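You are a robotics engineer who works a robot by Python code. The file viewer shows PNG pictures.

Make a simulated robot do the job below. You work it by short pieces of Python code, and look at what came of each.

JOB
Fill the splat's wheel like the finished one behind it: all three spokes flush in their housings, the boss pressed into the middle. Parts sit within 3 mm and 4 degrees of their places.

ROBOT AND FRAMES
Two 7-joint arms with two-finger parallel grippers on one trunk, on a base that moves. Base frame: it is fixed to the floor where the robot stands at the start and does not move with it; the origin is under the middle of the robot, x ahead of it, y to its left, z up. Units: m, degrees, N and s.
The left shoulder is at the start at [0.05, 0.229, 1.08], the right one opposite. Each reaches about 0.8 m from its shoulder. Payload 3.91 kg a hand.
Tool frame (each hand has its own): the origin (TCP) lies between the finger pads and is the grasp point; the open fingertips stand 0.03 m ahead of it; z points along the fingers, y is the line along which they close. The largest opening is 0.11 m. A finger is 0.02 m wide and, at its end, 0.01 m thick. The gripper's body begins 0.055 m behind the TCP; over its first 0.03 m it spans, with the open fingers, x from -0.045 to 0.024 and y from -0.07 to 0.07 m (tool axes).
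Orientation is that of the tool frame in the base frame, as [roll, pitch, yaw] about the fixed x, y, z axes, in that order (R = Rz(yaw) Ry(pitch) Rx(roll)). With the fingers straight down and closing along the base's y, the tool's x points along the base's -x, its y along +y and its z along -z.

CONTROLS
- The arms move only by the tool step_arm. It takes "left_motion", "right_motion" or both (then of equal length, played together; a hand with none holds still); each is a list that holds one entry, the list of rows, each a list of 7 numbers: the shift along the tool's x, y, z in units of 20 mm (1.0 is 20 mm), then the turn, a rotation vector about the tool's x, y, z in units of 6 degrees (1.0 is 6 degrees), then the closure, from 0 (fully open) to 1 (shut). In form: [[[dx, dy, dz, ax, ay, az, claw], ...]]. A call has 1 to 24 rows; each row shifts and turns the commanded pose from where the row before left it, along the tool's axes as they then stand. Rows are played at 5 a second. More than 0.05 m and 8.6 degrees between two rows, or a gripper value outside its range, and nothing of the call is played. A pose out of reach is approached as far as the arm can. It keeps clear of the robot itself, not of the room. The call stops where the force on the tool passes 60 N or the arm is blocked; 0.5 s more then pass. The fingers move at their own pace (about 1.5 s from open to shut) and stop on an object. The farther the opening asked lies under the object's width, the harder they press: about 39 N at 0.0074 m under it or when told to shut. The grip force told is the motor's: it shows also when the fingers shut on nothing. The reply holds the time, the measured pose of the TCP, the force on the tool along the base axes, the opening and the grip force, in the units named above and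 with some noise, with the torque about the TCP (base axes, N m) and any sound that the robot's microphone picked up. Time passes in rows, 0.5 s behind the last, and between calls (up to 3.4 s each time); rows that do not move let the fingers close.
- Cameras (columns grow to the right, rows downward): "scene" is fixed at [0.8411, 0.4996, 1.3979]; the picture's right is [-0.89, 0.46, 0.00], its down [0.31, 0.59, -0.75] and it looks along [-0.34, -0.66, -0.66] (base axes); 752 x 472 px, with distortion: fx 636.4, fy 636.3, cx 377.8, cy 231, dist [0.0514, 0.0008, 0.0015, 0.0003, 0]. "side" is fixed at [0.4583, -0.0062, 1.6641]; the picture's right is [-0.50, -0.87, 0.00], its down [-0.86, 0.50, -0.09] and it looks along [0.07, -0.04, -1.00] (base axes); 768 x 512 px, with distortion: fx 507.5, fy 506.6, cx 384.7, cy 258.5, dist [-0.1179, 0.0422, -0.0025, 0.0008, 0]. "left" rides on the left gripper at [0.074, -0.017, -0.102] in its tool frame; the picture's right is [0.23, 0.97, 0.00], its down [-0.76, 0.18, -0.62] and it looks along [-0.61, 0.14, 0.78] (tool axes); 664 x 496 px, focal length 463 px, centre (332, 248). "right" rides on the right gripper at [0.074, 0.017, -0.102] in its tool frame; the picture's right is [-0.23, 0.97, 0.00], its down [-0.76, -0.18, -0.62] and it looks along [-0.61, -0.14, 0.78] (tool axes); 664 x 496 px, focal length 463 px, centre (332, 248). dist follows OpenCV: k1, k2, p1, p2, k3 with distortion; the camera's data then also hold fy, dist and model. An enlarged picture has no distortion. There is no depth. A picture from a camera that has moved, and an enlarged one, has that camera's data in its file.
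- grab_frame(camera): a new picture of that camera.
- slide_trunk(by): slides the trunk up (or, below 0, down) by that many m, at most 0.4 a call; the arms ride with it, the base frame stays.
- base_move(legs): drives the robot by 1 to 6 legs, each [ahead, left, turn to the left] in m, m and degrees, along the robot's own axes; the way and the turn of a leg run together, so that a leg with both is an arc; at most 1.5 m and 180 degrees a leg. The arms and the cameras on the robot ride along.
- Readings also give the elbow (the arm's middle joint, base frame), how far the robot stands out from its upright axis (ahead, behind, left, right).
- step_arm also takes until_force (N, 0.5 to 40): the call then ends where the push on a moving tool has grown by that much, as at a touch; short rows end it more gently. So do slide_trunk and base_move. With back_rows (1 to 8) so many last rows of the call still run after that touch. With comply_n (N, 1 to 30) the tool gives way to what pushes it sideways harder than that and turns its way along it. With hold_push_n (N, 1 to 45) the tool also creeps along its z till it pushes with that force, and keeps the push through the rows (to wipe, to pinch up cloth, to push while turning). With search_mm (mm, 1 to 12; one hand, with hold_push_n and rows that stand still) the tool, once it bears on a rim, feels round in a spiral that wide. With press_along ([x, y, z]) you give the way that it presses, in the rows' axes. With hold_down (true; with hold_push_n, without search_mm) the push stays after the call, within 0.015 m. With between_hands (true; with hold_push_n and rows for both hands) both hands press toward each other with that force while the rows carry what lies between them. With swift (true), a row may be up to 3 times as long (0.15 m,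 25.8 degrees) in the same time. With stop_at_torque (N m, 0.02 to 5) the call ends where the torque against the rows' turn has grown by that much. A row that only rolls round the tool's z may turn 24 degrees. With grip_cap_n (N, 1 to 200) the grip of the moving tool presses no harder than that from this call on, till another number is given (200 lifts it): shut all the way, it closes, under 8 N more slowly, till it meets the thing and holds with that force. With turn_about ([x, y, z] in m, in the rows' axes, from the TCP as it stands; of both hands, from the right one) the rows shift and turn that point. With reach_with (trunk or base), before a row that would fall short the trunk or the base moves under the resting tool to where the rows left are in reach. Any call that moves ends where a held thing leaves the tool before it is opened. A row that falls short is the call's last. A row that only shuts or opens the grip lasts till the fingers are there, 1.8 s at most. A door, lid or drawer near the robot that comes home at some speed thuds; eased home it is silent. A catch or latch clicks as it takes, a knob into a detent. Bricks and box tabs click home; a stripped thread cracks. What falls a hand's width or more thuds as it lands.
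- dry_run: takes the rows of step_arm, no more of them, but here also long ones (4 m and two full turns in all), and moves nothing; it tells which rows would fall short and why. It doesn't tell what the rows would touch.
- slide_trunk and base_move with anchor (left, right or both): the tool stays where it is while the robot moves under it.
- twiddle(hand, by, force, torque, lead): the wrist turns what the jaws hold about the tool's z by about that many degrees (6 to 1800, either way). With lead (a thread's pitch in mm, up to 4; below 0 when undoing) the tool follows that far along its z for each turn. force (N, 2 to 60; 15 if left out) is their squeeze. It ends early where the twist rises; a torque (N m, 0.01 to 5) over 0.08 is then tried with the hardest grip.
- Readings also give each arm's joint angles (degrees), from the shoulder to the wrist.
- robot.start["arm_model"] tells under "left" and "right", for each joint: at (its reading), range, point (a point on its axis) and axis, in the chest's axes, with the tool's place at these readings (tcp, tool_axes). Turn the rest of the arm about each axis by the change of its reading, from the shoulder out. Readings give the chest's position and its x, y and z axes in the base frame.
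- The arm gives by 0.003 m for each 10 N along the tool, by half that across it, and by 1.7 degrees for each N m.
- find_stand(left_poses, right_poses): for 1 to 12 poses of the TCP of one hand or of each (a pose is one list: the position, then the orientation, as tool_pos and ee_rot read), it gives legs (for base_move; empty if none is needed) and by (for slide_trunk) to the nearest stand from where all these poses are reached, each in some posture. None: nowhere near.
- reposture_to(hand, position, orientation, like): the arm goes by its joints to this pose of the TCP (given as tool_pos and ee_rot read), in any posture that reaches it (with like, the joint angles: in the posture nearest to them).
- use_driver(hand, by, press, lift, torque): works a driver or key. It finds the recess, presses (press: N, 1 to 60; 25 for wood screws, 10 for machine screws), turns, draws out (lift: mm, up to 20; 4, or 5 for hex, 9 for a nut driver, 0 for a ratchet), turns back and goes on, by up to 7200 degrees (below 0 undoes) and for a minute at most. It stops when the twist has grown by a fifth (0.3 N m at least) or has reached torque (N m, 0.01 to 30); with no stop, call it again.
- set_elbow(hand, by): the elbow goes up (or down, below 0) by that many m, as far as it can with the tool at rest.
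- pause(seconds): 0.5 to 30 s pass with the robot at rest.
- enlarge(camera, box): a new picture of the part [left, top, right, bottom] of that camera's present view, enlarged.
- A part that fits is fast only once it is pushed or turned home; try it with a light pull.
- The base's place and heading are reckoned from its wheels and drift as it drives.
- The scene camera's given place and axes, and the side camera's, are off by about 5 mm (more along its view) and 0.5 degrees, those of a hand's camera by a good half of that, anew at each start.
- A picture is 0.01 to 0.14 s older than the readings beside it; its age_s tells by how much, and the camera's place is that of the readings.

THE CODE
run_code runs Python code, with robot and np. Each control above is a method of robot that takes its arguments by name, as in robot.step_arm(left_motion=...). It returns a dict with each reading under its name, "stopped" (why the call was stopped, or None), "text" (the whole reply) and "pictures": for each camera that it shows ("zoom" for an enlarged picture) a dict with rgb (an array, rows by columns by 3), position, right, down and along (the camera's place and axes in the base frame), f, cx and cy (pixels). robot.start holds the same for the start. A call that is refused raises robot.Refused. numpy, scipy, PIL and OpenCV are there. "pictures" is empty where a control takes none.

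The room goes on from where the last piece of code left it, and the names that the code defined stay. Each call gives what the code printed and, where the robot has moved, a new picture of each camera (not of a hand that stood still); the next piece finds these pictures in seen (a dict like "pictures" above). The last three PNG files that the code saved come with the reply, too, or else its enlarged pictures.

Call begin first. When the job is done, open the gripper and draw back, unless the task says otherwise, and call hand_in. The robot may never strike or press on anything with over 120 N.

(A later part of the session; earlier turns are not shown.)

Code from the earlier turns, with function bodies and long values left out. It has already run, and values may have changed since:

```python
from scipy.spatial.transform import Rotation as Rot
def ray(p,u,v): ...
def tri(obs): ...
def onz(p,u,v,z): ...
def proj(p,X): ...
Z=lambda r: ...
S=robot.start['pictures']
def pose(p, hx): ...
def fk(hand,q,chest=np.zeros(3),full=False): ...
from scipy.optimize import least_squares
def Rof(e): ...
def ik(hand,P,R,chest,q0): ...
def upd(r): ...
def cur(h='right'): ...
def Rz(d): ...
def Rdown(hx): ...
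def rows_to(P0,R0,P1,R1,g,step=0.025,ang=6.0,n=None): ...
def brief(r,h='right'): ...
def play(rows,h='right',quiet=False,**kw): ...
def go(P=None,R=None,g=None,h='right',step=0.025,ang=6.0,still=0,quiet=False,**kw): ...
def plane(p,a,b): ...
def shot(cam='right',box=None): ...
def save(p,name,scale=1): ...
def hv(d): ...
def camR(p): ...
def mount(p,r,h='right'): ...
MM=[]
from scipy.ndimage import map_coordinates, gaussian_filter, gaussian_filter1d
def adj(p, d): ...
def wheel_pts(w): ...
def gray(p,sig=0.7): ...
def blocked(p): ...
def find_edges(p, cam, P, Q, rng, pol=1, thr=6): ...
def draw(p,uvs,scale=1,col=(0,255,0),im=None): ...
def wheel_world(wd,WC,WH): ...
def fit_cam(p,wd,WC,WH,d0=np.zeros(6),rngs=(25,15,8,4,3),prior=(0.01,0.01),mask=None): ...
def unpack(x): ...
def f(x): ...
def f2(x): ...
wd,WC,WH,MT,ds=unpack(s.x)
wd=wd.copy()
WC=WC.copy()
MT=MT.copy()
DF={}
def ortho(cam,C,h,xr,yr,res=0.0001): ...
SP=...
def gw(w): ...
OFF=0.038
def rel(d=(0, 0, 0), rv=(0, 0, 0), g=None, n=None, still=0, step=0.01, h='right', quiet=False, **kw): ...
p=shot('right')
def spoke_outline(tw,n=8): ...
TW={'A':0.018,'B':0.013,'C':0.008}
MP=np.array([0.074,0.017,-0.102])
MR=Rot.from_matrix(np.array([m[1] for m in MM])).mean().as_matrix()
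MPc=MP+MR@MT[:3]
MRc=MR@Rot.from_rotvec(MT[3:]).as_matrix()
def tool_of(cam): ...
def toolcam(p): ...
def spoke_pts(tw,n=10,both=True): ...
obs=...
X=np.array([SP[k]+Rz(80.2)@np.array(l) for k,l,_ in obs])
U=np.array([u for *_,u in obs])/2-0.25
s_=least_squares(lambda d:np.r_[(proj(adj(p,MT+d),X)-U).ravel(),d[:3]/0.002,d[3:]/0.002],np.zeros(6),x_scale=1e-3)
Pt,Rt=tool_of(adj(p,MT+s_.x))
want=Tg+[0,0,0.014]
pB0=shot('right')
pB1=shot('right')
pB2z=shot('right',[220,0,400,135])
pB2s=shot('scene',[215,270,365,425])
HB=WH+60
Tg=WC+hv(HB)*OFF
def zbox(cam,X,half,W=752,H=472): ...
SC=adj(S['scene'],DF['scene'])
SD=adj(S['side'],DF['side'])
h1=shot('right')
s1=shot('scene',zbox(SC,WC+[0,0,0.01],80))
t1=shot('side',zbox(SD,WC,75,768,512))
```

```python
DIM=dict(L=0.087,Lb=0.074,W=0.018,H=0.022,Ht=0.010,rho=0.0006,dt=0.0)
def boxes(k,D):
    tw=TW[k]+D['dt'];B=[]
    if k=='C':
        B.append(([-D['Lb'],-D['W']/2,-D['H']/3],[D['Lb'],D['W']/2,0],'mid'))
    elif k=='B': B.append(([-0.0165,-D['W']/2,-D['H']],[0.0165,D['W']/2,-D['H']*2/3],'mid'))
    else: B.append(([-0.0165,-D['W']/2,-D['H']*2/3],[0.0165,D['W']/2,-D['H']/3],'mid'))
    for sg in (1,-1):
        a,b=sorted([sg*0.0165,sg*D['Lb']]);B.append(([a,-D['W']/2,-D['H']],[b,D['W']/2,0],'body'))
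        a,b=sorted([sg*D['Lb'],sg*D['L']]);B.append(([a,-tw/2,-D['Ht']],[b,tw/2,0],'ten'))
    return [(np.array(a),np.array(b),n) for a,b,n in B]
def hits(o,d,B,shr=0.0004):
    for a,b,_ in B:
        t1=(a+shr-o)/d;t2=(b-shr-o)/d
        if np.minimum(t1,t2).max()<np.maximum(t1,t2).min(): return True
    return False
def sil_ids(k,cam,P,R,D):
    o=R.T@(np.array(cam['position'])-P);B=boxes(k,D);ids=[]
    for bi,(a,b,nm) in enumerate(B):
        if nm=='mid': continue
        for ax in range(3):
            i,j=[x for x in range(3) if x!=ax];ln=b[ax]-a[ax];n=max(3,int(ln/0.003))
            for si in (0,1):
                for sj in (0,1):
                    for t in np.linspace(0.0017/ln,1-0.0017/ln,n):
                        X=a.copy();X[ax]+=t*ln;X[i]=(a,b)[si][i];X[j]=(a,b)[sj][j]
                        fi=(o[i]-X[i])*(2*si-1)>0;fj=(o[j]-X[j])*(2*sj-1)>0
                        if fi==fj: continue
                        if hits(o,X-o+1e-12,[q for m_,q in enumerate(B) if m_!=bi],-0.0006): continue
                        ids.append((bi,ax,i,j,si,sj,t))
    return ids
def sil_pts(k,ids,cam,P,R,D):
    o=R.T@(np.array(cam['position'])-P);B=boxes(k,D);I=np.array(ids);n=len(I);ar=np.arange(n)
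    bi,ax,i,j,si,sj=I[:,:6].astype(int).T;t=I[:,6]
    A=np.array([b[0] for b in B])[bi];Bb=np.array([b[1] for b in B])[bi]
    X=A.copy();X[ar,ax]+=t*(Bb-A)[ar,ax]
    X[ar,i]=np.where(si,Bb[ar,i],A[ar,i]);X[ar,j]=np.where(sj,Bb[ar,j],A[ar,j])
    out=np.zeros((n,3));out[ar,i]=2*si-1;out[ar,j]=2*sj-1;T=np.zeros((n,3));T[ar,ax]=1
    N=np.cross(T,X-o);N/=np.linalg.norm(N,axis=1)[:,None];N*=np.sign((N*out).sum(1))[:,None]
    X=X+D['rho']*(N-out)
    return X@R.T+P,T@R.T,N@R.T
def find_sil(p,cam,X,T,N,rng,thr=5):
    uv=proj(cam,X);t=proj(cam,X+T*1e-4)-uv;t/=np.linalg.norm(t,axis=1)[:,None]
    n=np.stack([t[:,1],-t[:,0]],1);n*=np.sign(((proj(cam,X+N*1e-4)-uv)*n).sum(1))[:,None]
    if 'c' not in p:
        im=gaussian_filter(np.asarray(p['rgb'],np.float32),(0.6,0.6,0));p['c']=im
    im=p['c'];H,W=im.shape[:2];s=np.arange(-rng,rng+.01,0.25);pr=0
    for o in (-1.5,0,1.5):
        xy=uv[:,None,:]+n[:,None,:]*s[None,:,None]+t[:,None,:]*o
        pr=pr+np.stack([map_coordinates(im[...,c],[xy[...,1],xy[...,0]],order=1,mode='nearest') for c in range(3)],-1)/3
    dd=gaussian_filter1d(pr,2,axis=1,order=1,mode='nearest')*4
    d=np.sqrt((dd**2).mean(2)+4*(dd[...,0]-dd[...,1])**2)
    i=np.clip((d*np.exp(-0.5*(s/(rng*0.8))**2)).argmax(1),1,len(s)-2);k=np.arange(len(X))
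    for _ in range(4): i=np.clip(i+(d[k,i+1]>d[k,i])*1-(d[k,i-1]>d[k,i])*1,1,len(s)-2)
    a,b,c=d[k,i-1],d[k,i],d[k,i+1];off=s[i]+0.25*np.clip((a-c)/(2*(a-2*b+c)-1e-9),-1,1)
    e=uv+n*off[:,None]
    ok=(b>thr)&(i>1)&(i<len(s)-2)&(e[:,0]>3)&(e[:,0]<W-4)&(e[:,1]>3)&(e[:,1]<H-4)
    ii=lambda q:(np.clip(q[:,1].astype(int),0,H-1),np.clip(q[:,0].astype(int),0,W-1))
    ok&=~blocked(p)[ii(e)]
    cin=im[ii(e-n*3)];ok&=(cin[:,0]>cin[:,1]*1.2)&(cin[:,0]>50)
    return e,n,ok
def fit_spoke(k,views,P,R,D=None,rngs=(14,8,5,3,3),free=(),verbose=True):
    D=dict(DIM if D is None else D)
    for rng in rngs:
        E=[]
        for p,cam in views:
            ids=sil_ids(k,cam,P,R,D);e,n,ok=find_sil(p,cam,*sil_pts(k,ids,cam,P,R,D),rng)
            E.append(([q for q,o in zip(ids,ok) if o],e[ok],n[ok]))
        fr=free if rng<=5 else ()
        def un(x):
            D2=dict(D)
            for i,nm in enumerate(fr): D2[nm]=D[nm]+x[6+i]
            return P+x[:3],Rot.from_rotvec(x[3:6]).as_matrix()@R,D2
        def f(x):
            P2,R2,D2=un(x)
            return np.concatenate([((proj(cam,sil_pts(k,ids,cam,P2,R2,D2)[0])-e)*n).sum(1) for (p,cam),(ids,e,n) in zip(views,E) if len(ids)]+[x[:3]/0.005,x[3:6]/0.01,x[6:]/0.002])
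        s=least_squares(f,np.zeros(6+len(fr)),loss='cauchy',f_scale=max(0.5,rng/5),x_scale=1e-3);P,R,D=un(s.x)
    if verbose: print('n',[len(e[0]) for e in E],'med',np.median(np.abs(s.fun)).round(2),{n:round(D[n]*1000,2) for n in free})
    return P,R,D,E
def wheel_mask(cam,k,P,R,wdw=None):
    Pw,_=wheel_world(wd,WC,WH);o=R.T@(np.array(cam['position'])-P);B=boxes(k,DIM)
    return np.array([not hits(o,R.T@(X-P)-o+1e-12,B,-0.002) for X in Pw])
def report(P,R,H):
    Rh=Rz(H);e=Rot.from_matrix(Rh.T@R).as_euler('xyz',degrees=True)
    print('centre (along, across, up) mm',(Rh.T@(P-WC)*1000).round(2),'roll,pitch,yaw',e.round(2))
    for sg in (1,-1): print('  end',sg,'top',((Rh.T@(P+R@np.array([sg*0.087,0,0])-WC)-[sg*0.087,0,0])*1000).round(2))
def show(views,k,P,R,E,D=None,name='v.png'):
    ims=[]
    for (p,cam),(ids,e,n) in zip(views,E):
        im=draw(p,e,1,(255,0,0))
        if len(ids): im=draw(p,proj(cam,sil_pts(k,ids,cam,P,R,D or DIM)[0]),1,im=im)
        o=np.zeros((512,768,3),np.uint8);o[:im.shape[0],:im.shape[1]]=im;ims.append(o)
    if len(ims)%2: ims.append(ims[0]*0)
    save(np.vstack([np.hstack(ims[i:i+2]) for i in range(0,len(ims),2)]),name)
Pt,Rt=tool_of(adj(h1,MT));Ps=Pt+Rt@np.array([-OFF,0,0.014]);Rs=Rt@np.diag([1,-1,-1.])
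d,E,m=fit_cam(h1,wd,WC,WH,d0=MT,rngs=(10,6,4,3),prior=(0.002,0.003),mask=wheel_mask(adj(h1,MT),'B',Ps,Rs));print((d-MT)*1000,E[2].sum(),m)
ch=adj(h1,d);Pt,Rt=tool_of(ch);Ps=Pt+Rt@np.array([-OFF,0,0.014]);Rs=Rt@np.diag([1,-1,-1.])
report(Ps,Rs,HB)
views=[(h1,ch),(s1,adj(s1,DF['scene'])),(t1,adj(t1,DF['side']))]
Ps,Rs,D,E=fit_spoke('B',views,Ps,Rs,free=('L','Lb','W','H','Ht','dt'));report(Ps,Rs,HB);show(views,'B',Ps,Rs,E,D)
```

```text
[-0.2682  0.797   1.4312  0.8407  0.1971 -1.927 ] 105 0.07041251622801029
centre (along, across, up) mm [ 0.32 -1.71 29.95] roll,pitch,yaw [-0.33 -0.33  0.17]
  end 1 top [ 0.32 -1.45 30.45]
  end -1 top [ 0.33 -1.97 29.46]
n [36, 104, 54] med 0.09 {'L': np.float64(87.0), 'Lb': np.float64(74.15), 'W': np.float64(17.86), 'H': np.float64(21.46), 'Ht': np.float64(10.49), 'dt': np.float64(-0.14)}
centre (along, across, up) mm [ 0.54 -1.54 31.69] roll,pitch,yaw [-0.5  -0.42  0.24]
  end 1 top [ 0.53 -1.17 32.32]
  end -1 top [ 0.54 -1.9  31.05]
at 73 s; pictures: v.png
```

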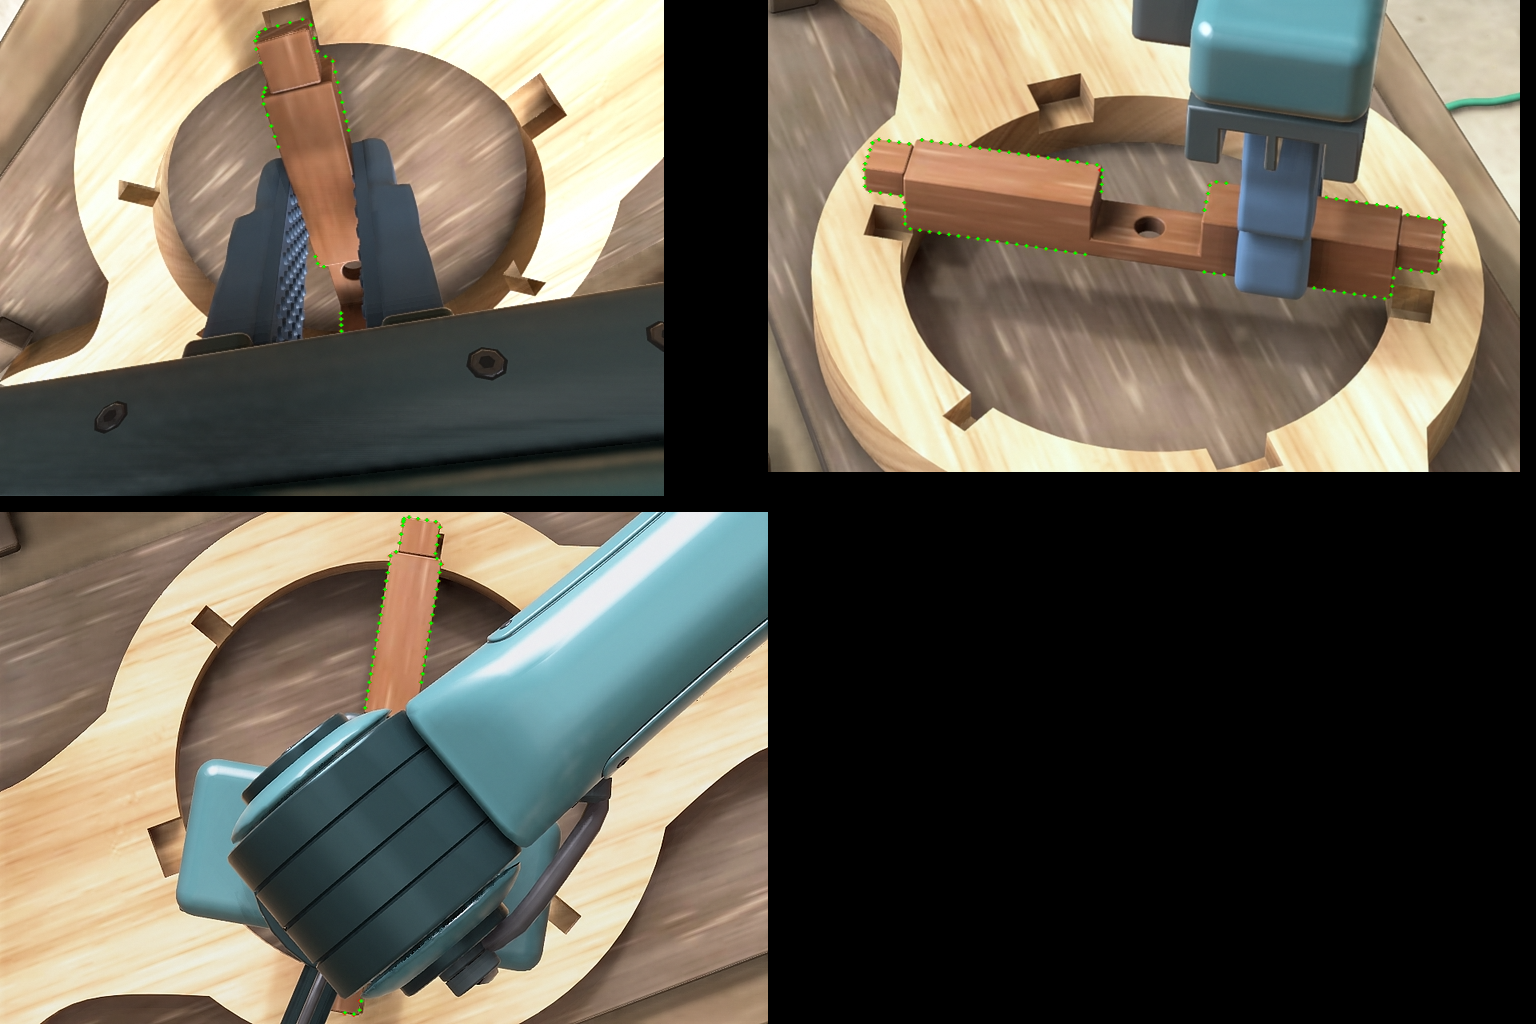

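```python
DIM.update(L=0.087,Lb=0.0741,W=0.0179,H=0.0216,Ht=0.0105,dt=-0.0001)
HOLD={'P':Rt.T@(Ps-Pt),'R':Rt.T@Rs}
LAST={}
def measure(k,H,rngs=(10,6,4,3,3),extra=None):
    h1=shot('right');s1=shot('scene',zbox(SC,WC+[0,0,0.005],78));t1=shot('side',zbox(SD,WC+[0,0,0.01],84,768,512))
    Pt,Rt=tool_of(adj(h1,MT));Ps=Pt+Rt@HOLD['P'];Rs=Rt@HOLD['R']
    mk=wheel_mask(adj(h1,MT),k,Ps,Rs)
    if extra is not None: mk&=extra
    d,E,m=fit_cam(h1,wd,WC,WH,d0=MT,rngs=(12,8,5,3,3),prior=(0.002,0.003),mask=mk)
    ch=adj(h1,d);Pt,Rt=tool_of(ch);Ps=Pt+Rt@HOLD['P'];Rs=Rt@HOLD['R']
    print('hand cam: n',E[2].sum(),'med',round(m,2),'d',((d-MT)*1000).round(1));report(Ps,Rs,H)
    views=[(h1,ch),(s1,adj(s1,DF['scene'])),(t1,adj(t1,DF['side']))]
    Ps,Rs,D,E=fit_spoke(k,views,Ps,Rs,rngs=rngs);report(Ps,Rs,H);show(views,k,Ps,Rs,E)
    LAST.update(Ps=Ps,Rs=Rs,Pt=Pt,Rt=Rt,views=views)
    return Ps,Rs,Pt,Rt
def correct(H,up,**kw):
    Ps,Rs,Pt=LAST['Ps'],LAST['Rs'],LAST['Pt']
    dR=Rz(H)@Rs.T;Pn=WC+[0,0,up]+dR@(Pt-Ps)
    rv=np.degrees(Rot.from_matrix(dR).as_rotvec());print('move',((Pn-Pt)*1000).round(2),rv.round(2))
    return rel(Pn-Pt,rv,**kw)
LAST.update(Ps=Ps,Rs=Rs,Pt=Pt,Rt=Rt)
r=correct(HB,0.0245,step=0.003,still=2)
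_=measure('B',HB)
```

```text
move [-0.47 -1.26 -7.46] [-0.65  0.   -0.24]
t 74.4 pos [0.4719, -0.0251, 0.78] rot [-179.8, 0.4, 139.9] F [0.1, 0.2, -0.4] T [-0.02, 0.01, 0.03] w 0.0167 gf 38.6 q [  64.   60.  -85.  130. -112.   85.  -40.] stop None
hand cam: n 101 med 0.08 d [ 0.1  0.3  0.7  0.1 -0.9  1.1]
centre (along, across, up) mm [-0.97  0.08 25.04] roll,pitch,yaw [ 0.11  0.27 -0.11]
  end 1 top [-0.97 -0.09 24.63]
  end -1 top [-0.97  0.26 25.45]
n [36, 103, 51] med 0.19 {}
centre (along, across, up) mm [-1.    0.26 25.18] roll,pitch,yaw [ 0.34  0.28 -0.29]
  end 1 top [-1.   -0.19 24.76]
  end -1 top [-1.    0.71 25.61]
at 74 s; pictures: scene, right, side, v.png
```

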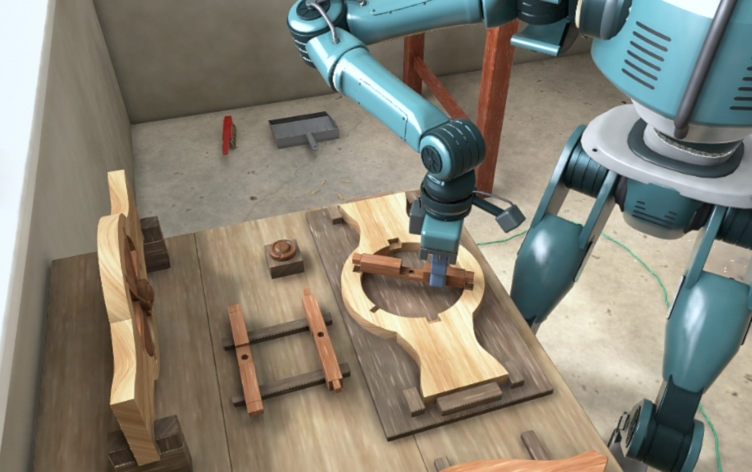

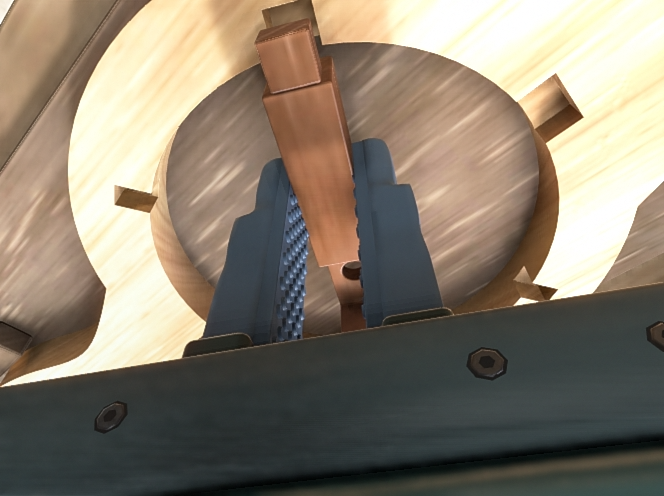

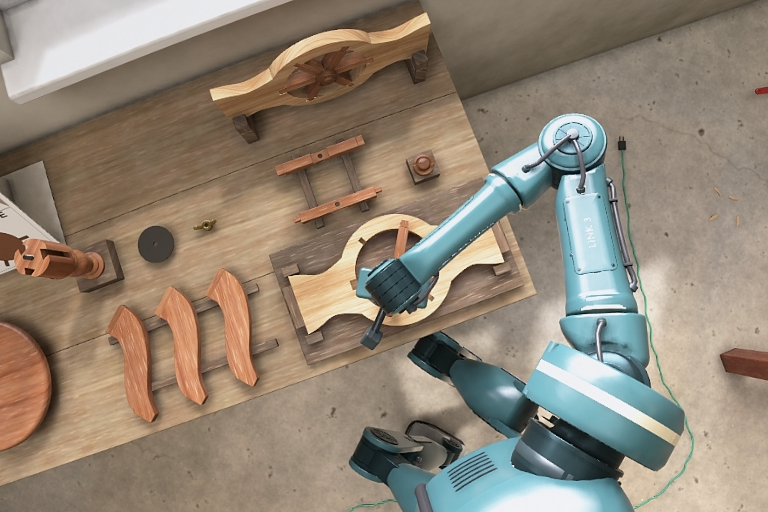

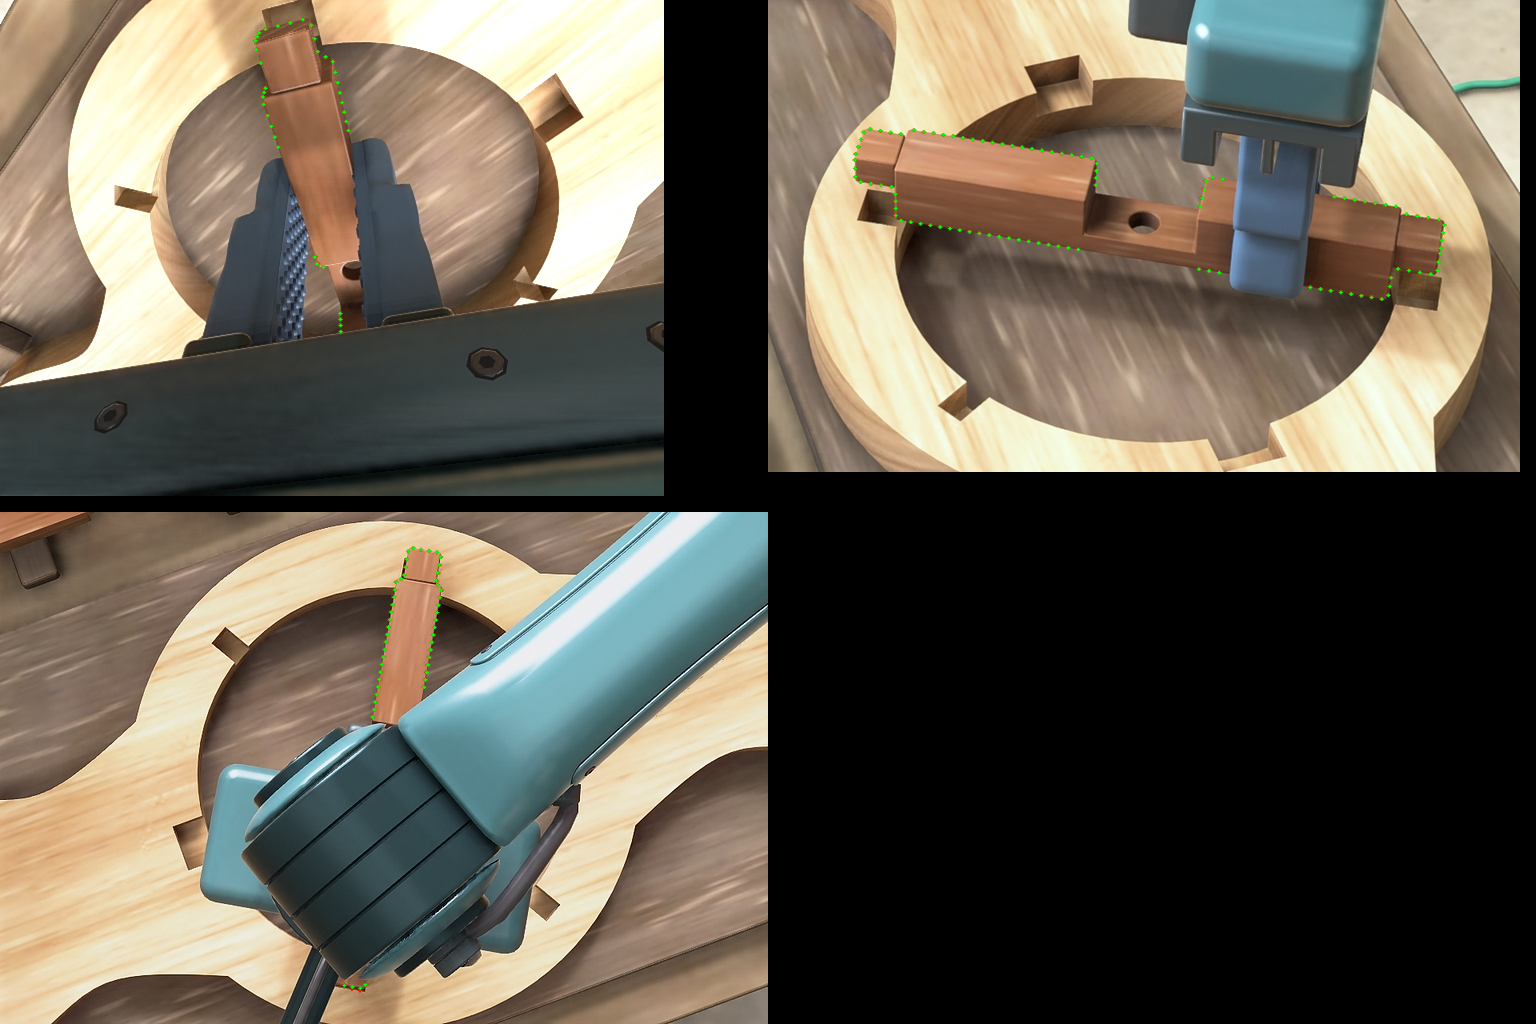

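```python
def correct(H,up,gain=1.0,grot=None,**kw):
    Ps,Rs,Pt=LAST['Ps'],LAST['Rs'],LAST['Pt'];grot=gain if grot is None else grot
    rv=Rot.from_matrix(Rz(H)@Rs.T).as_rotvec()*grot;dR=Rot.from_rotvec(rv).as_matrix()
    tgt=Ps+(WC+[0,0,up]-Ps)*[gain,gain,1];Pn=tgt+dR@(Pt-Ps)
    print('move',((Pn-Pt)*1000).round(2),np.degrees(rv).round(2))
    return rel(Pn-Pt,np.degrees(rv),**kw)
r=correct(HB,0.0235,gain=0.6,grot=0.5,n=3,still=2)
_=measure('B',HB)
```

```text
move [-0.43  0.38 -1.59] [ 0.22 -0.    0.15]
t 75.4 pos [0.4715, -0.0239, 0.7787] rot [-179.7, 0.4, 140.1] F [0.7, -0.4, 0.3] T [0.01, 0.0, 0.02] w 0.0167 gf 38.8 q [  63.   60.  -85.  130. -112.   85.  -40.] stop None
hand cam: n 93 med 0.11 d [-1.3  0.1  1.6 -1.9 -0.5  0.5]
centre (along, across, up) mm [-0.04  0.44 23.68] roll,pitch,yaw [ 0.08  0.26 -0.05]
  end 1 top [-0.04  0.37 23.28]
  end -1 top [-0.04  0.51 24.08]
n [36, 102, 52] med 0.15 {}
centre (along, across, up) mm [-0.04  0.44 23.61] roll,pitch,yaw [ 0.36  0.21 -0.1 ]
  end 1 top [-0.04  0.28 23.29]
  end -1 top [-0.04  0.59 23.92]
at 75 s; pictures: scene, side, v.png
```

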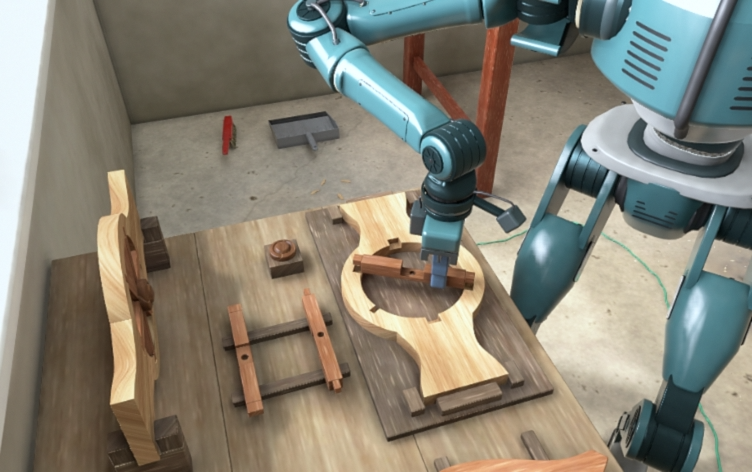

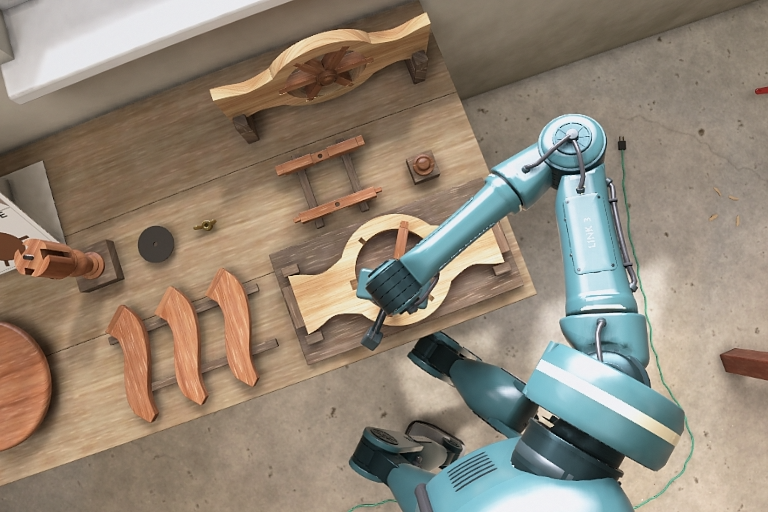

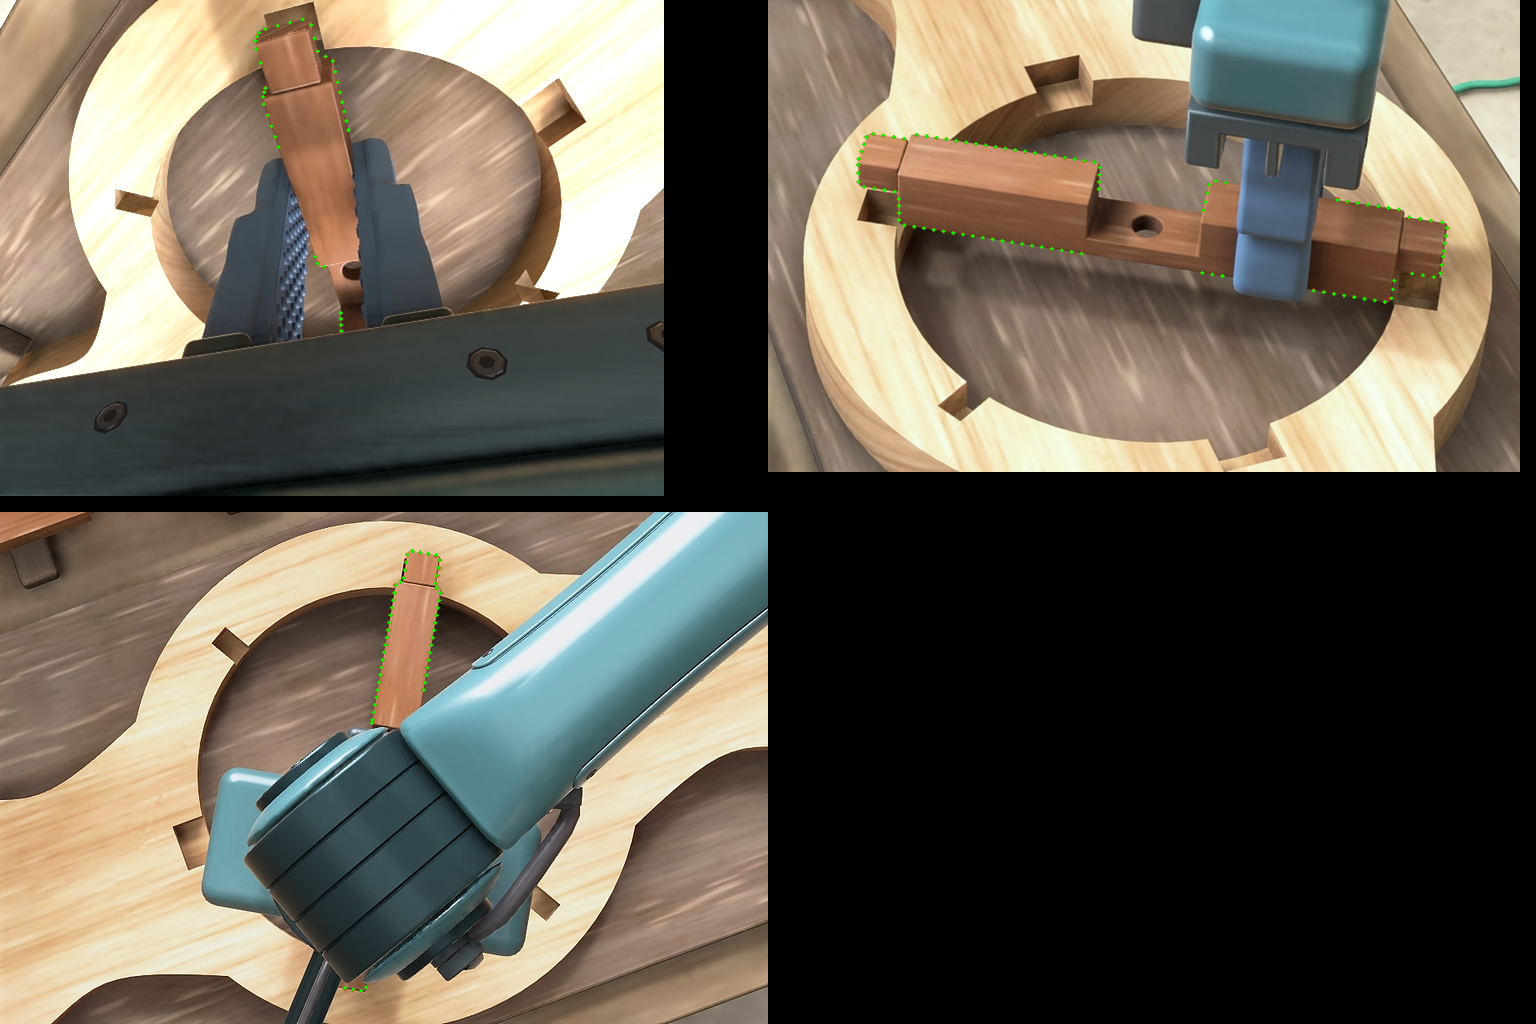

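```python
r=correct(HB,0.0128,gain=0.7,grot=0.5,step=0.0015,until_force=4,still=2)
_=measure('B',HB)
```

```text
move [  0.14   0.19 -10.74] [ 0.21 -0.04  0.05]
t 77.6 pos [0.4705, -0.0239, 0.7672] rot [179.8, 0.3, 140.1] F [0.3, -1.2, -0.2] T [0.03, 0.0, 0.04] w 0.0167 gf 38.8 q [  62.   60.  -86.  129. -114.   84.  -40.] stop None
hand cam: n 80 med 0.09 d [ 0.7  0.3  0.3  0.7 -1.1 -0.7]
centre (along, across, up) mm [ 0.36  0.8  13.54] roll,pitch,yaw [-0.37  0.12 -0.05]
  end 1 top [ 0.36  0.73 13.35]
  end -1 top [ 0.36  0.87 13.72]
n [33, 102, 53] med 0.18 {}
centre (along, across, up) mm [ 0.42  0.75 13.5 ] roll,pitch,yaw [ 0.09  0.03 -0.11]
  end 1 top [ 0.42  0.59 13.46]
  end -1 top [ 0.42  0.91 13.54]
at 78 s; pictures: scene, right, side, v.png
```

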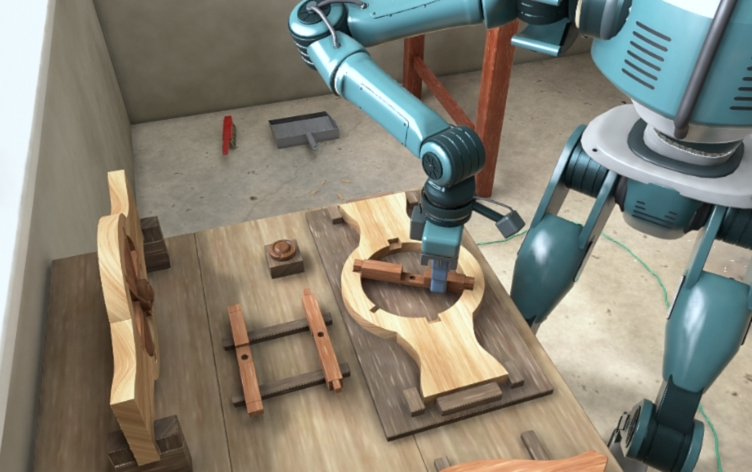

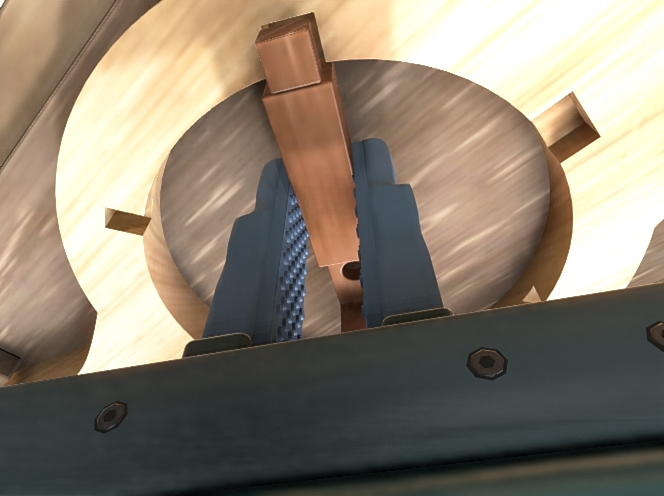

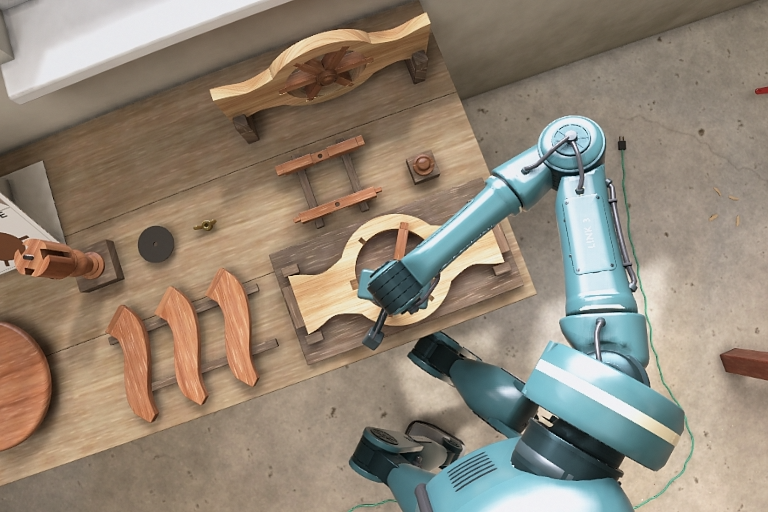

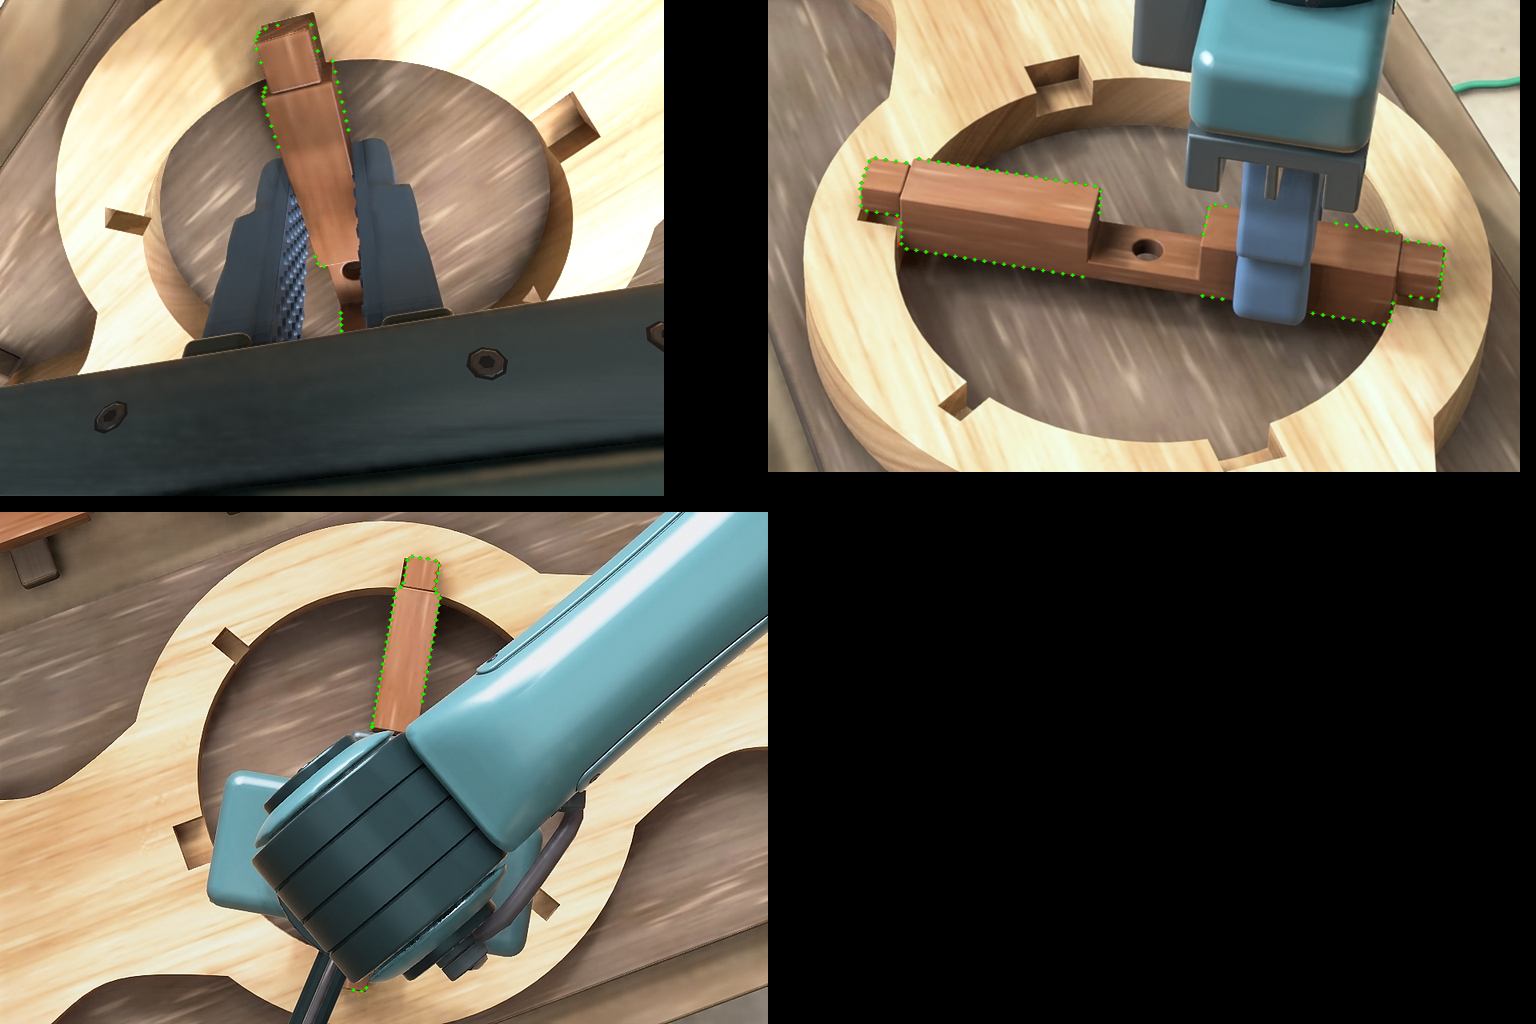

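```python
LAST['Rs']=Rz(HB-0.08)
r=correct(HB,0.0120,gain=0.85,grot=0.8,n=3,still=2)
_=measure('B',HB)
```

```text
move [ 0.66  0.23 -1.5 ] [0.   0.   0.06]
t 78.7 pos [0.4713, -0.024, 0.7671] rot [179.7, 0.3, 140.1] F [-0.2, -0.4, -0.4] T [-0.02, -0.01, 0.02] w 0.0167 gf 39.4 q [  62.   60.  -86.  129. -114.   84.  -40.] stop None
hand cam: n 79 med 0.1 d [ 0.3 -0.5 -0.3  0.  -0.8  0.7]
centre (along, across, up) mm [-0.31 -0.4  12.3 ] roll,pitch,yaw [-0.39  0.11 -0.06]
  end 1 top [-0.31 -0.49 12.13]
  end -1 top [-0.31 -0.32 12.47]
n [33, 102, 53] med 0.18 {}
centre (along, across, up) mm [-0.24 -0.44 12.34] roll,pitch,yaw [ 0.06  0.06 -0.12]
  end 1 top [-0.25 -0.63 12.26]
  end -1 top [-0.24 -0.25 12.43]
at 79 s; pictures: scene, side, v.png
```

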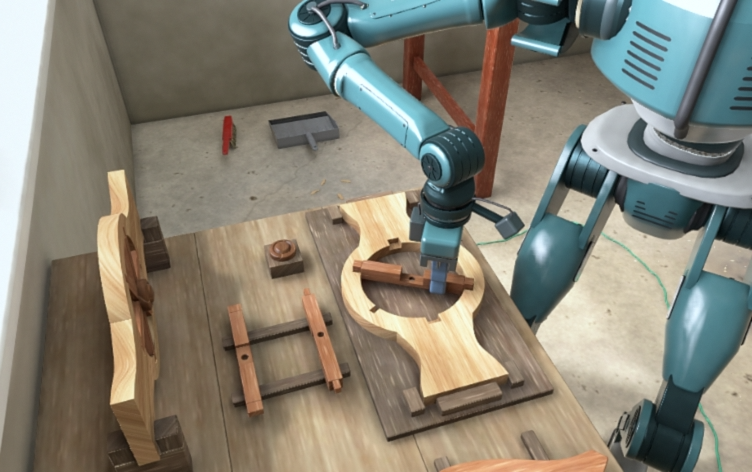

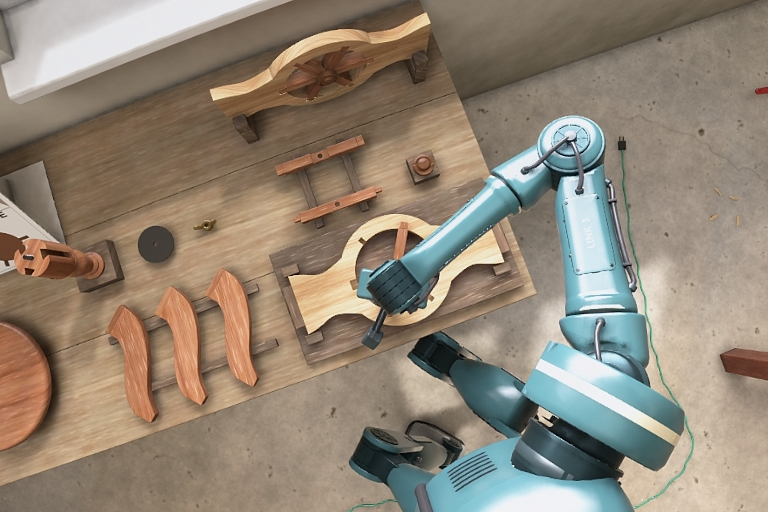

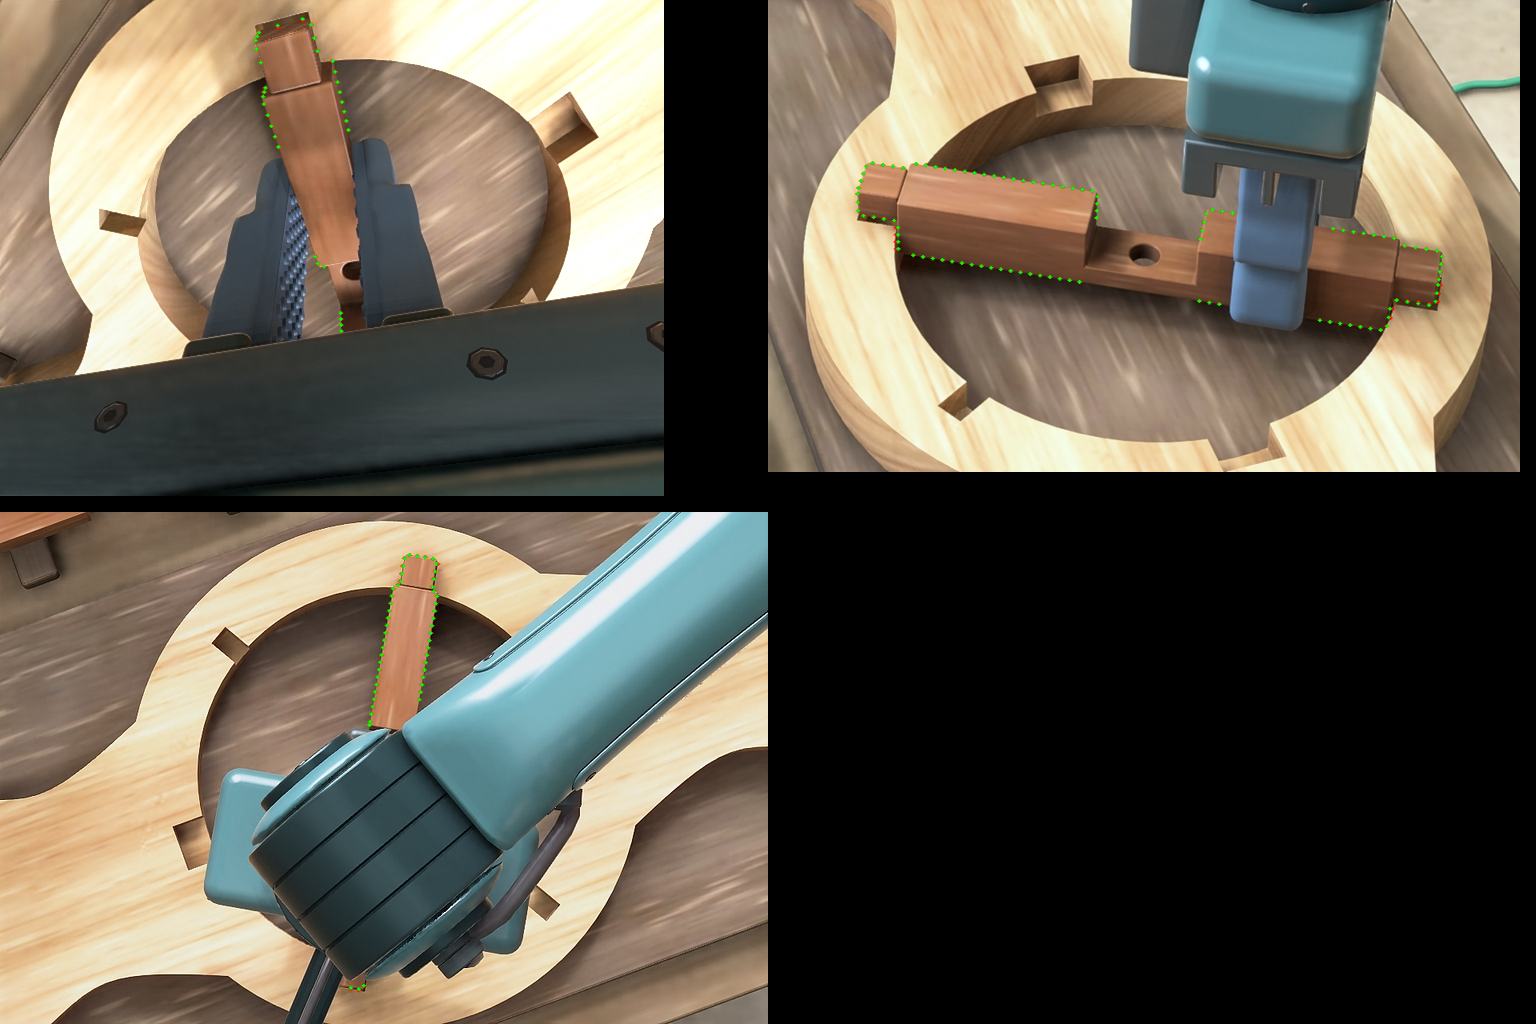

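```python
LAST['Rs']=Rz(HB-0.09)
r=correct(HB,0.0113,gain=0.4,grot=0.6,n=3,still=2)
_=measure('B',HB)
```

```text
move [-0.21 -0.1  -1.04] [0.   0.   0.05]
t 79.8 pos [0.4718, -0.0235, 0.7656] rot [179.8, 0.3, 140.1] F [0.3, 0.4, -0.3] T [0.03, -0.01, -0.05] w 0.0167 gf 38.7 q [  62.   60.  -86.  129. -114.   83.  -40.] stop None
hand cam: n 76 med 0.09 d [ 0.3 -0.1  1.1  0.9 -2.3 -1.9]
centre (along, across, up) mm [-0.33 -0.21 10.62] roll,pitch,yaw [-0.39  0.08 -0.06]
  end 1 top [-0.33 -0.29 10.5 ]
  end -1 top [-0.33 -0.12 10.75]
n [35, 105, 52] med 0.17 {}
centre (along, across, up) mm [-0.32 -0.24 10.52] roll,pitch,yaw [ 0.04  0.05 -0.11]
  end 1 top [-0.32 -0.42 10.45]
  end -1 top [-0.32 -0.07 10.59]
at 80 s; pictures: scene, side, v.png
```

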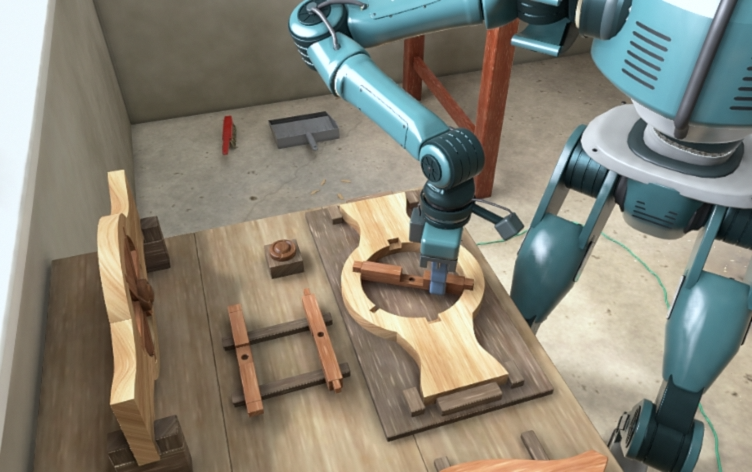

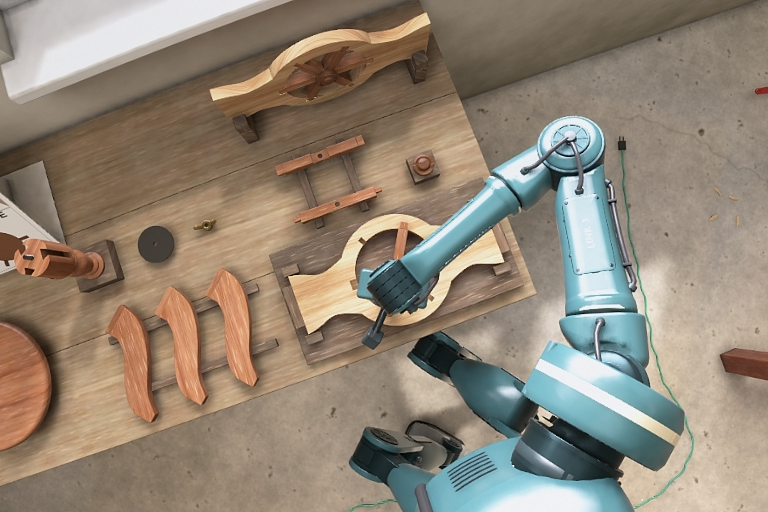

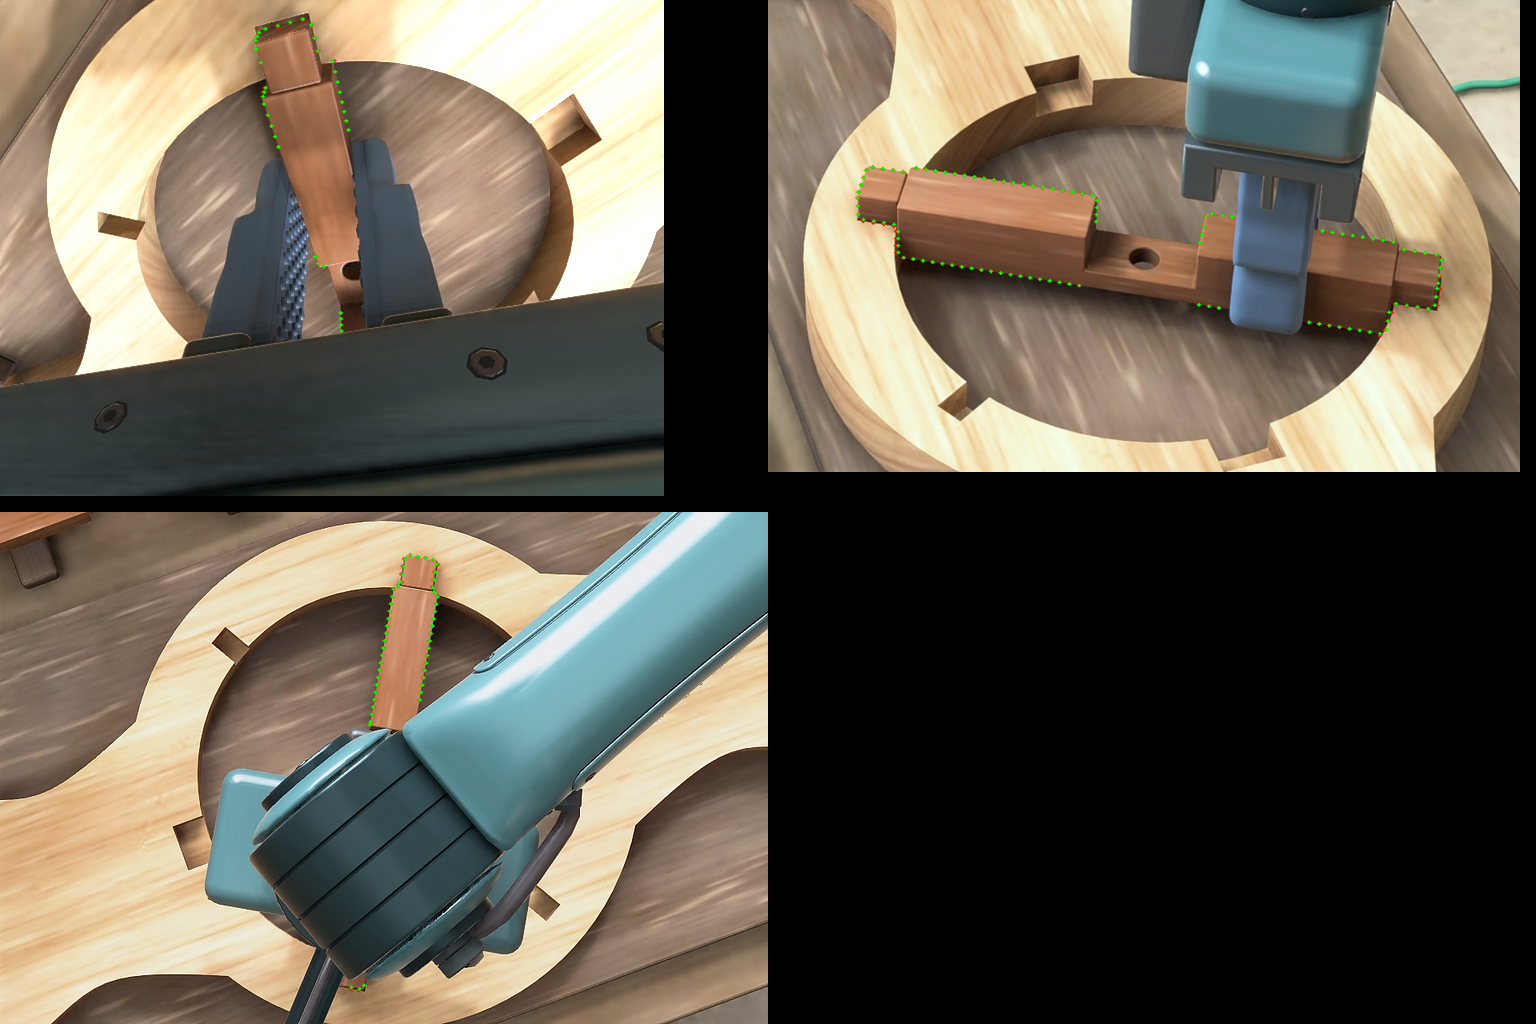

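```python
LAST['Rs']=Rz(HB-0.09)
r=correct(HB,0.0065,gain=0.6,grot=0.6,step=0.0007,until_force=4)
_=measure('B',HB)
```

```text
move [-0.26 -0.02 -4.02] [0.   0.   0.05]
t 81.3 pos [0.4729, -0.0234, 0.7621] rot [179.7, 0.3, 140.1] F [0.2, -0.8, -0.6] T [0.02, 0.01, 0.02] w 0.0167 gf 38.9 q [  61.   60.  -86.  128. -115.   83.  -40.] stop None
hand cam: n 76 med 0.11 d [-0.1  0.4  0.8  0.1  0.1 -0.1]
centre (along, across, up) mm [-0.25 -0.16  6.63] roll,pitch,yaw [-0.41  0.09 -0.05]
  end 1 top [-0.25 -0.24  6.49]
  end -1 top [-0.25 -0.08  6.77]
n [34, 94, 52] med 0.18 {}
centre (along, across, up) mm [-0.23 -0.21  6.84] roll,pitch,yaw [ 0.12  0.12 -0.06]
  end 1 top [-0.23 -0.29  6.65]
  end -1 top [-0.23 -0.13  7.02]
at 81 s; pictures: scene, right, side, v.png
```

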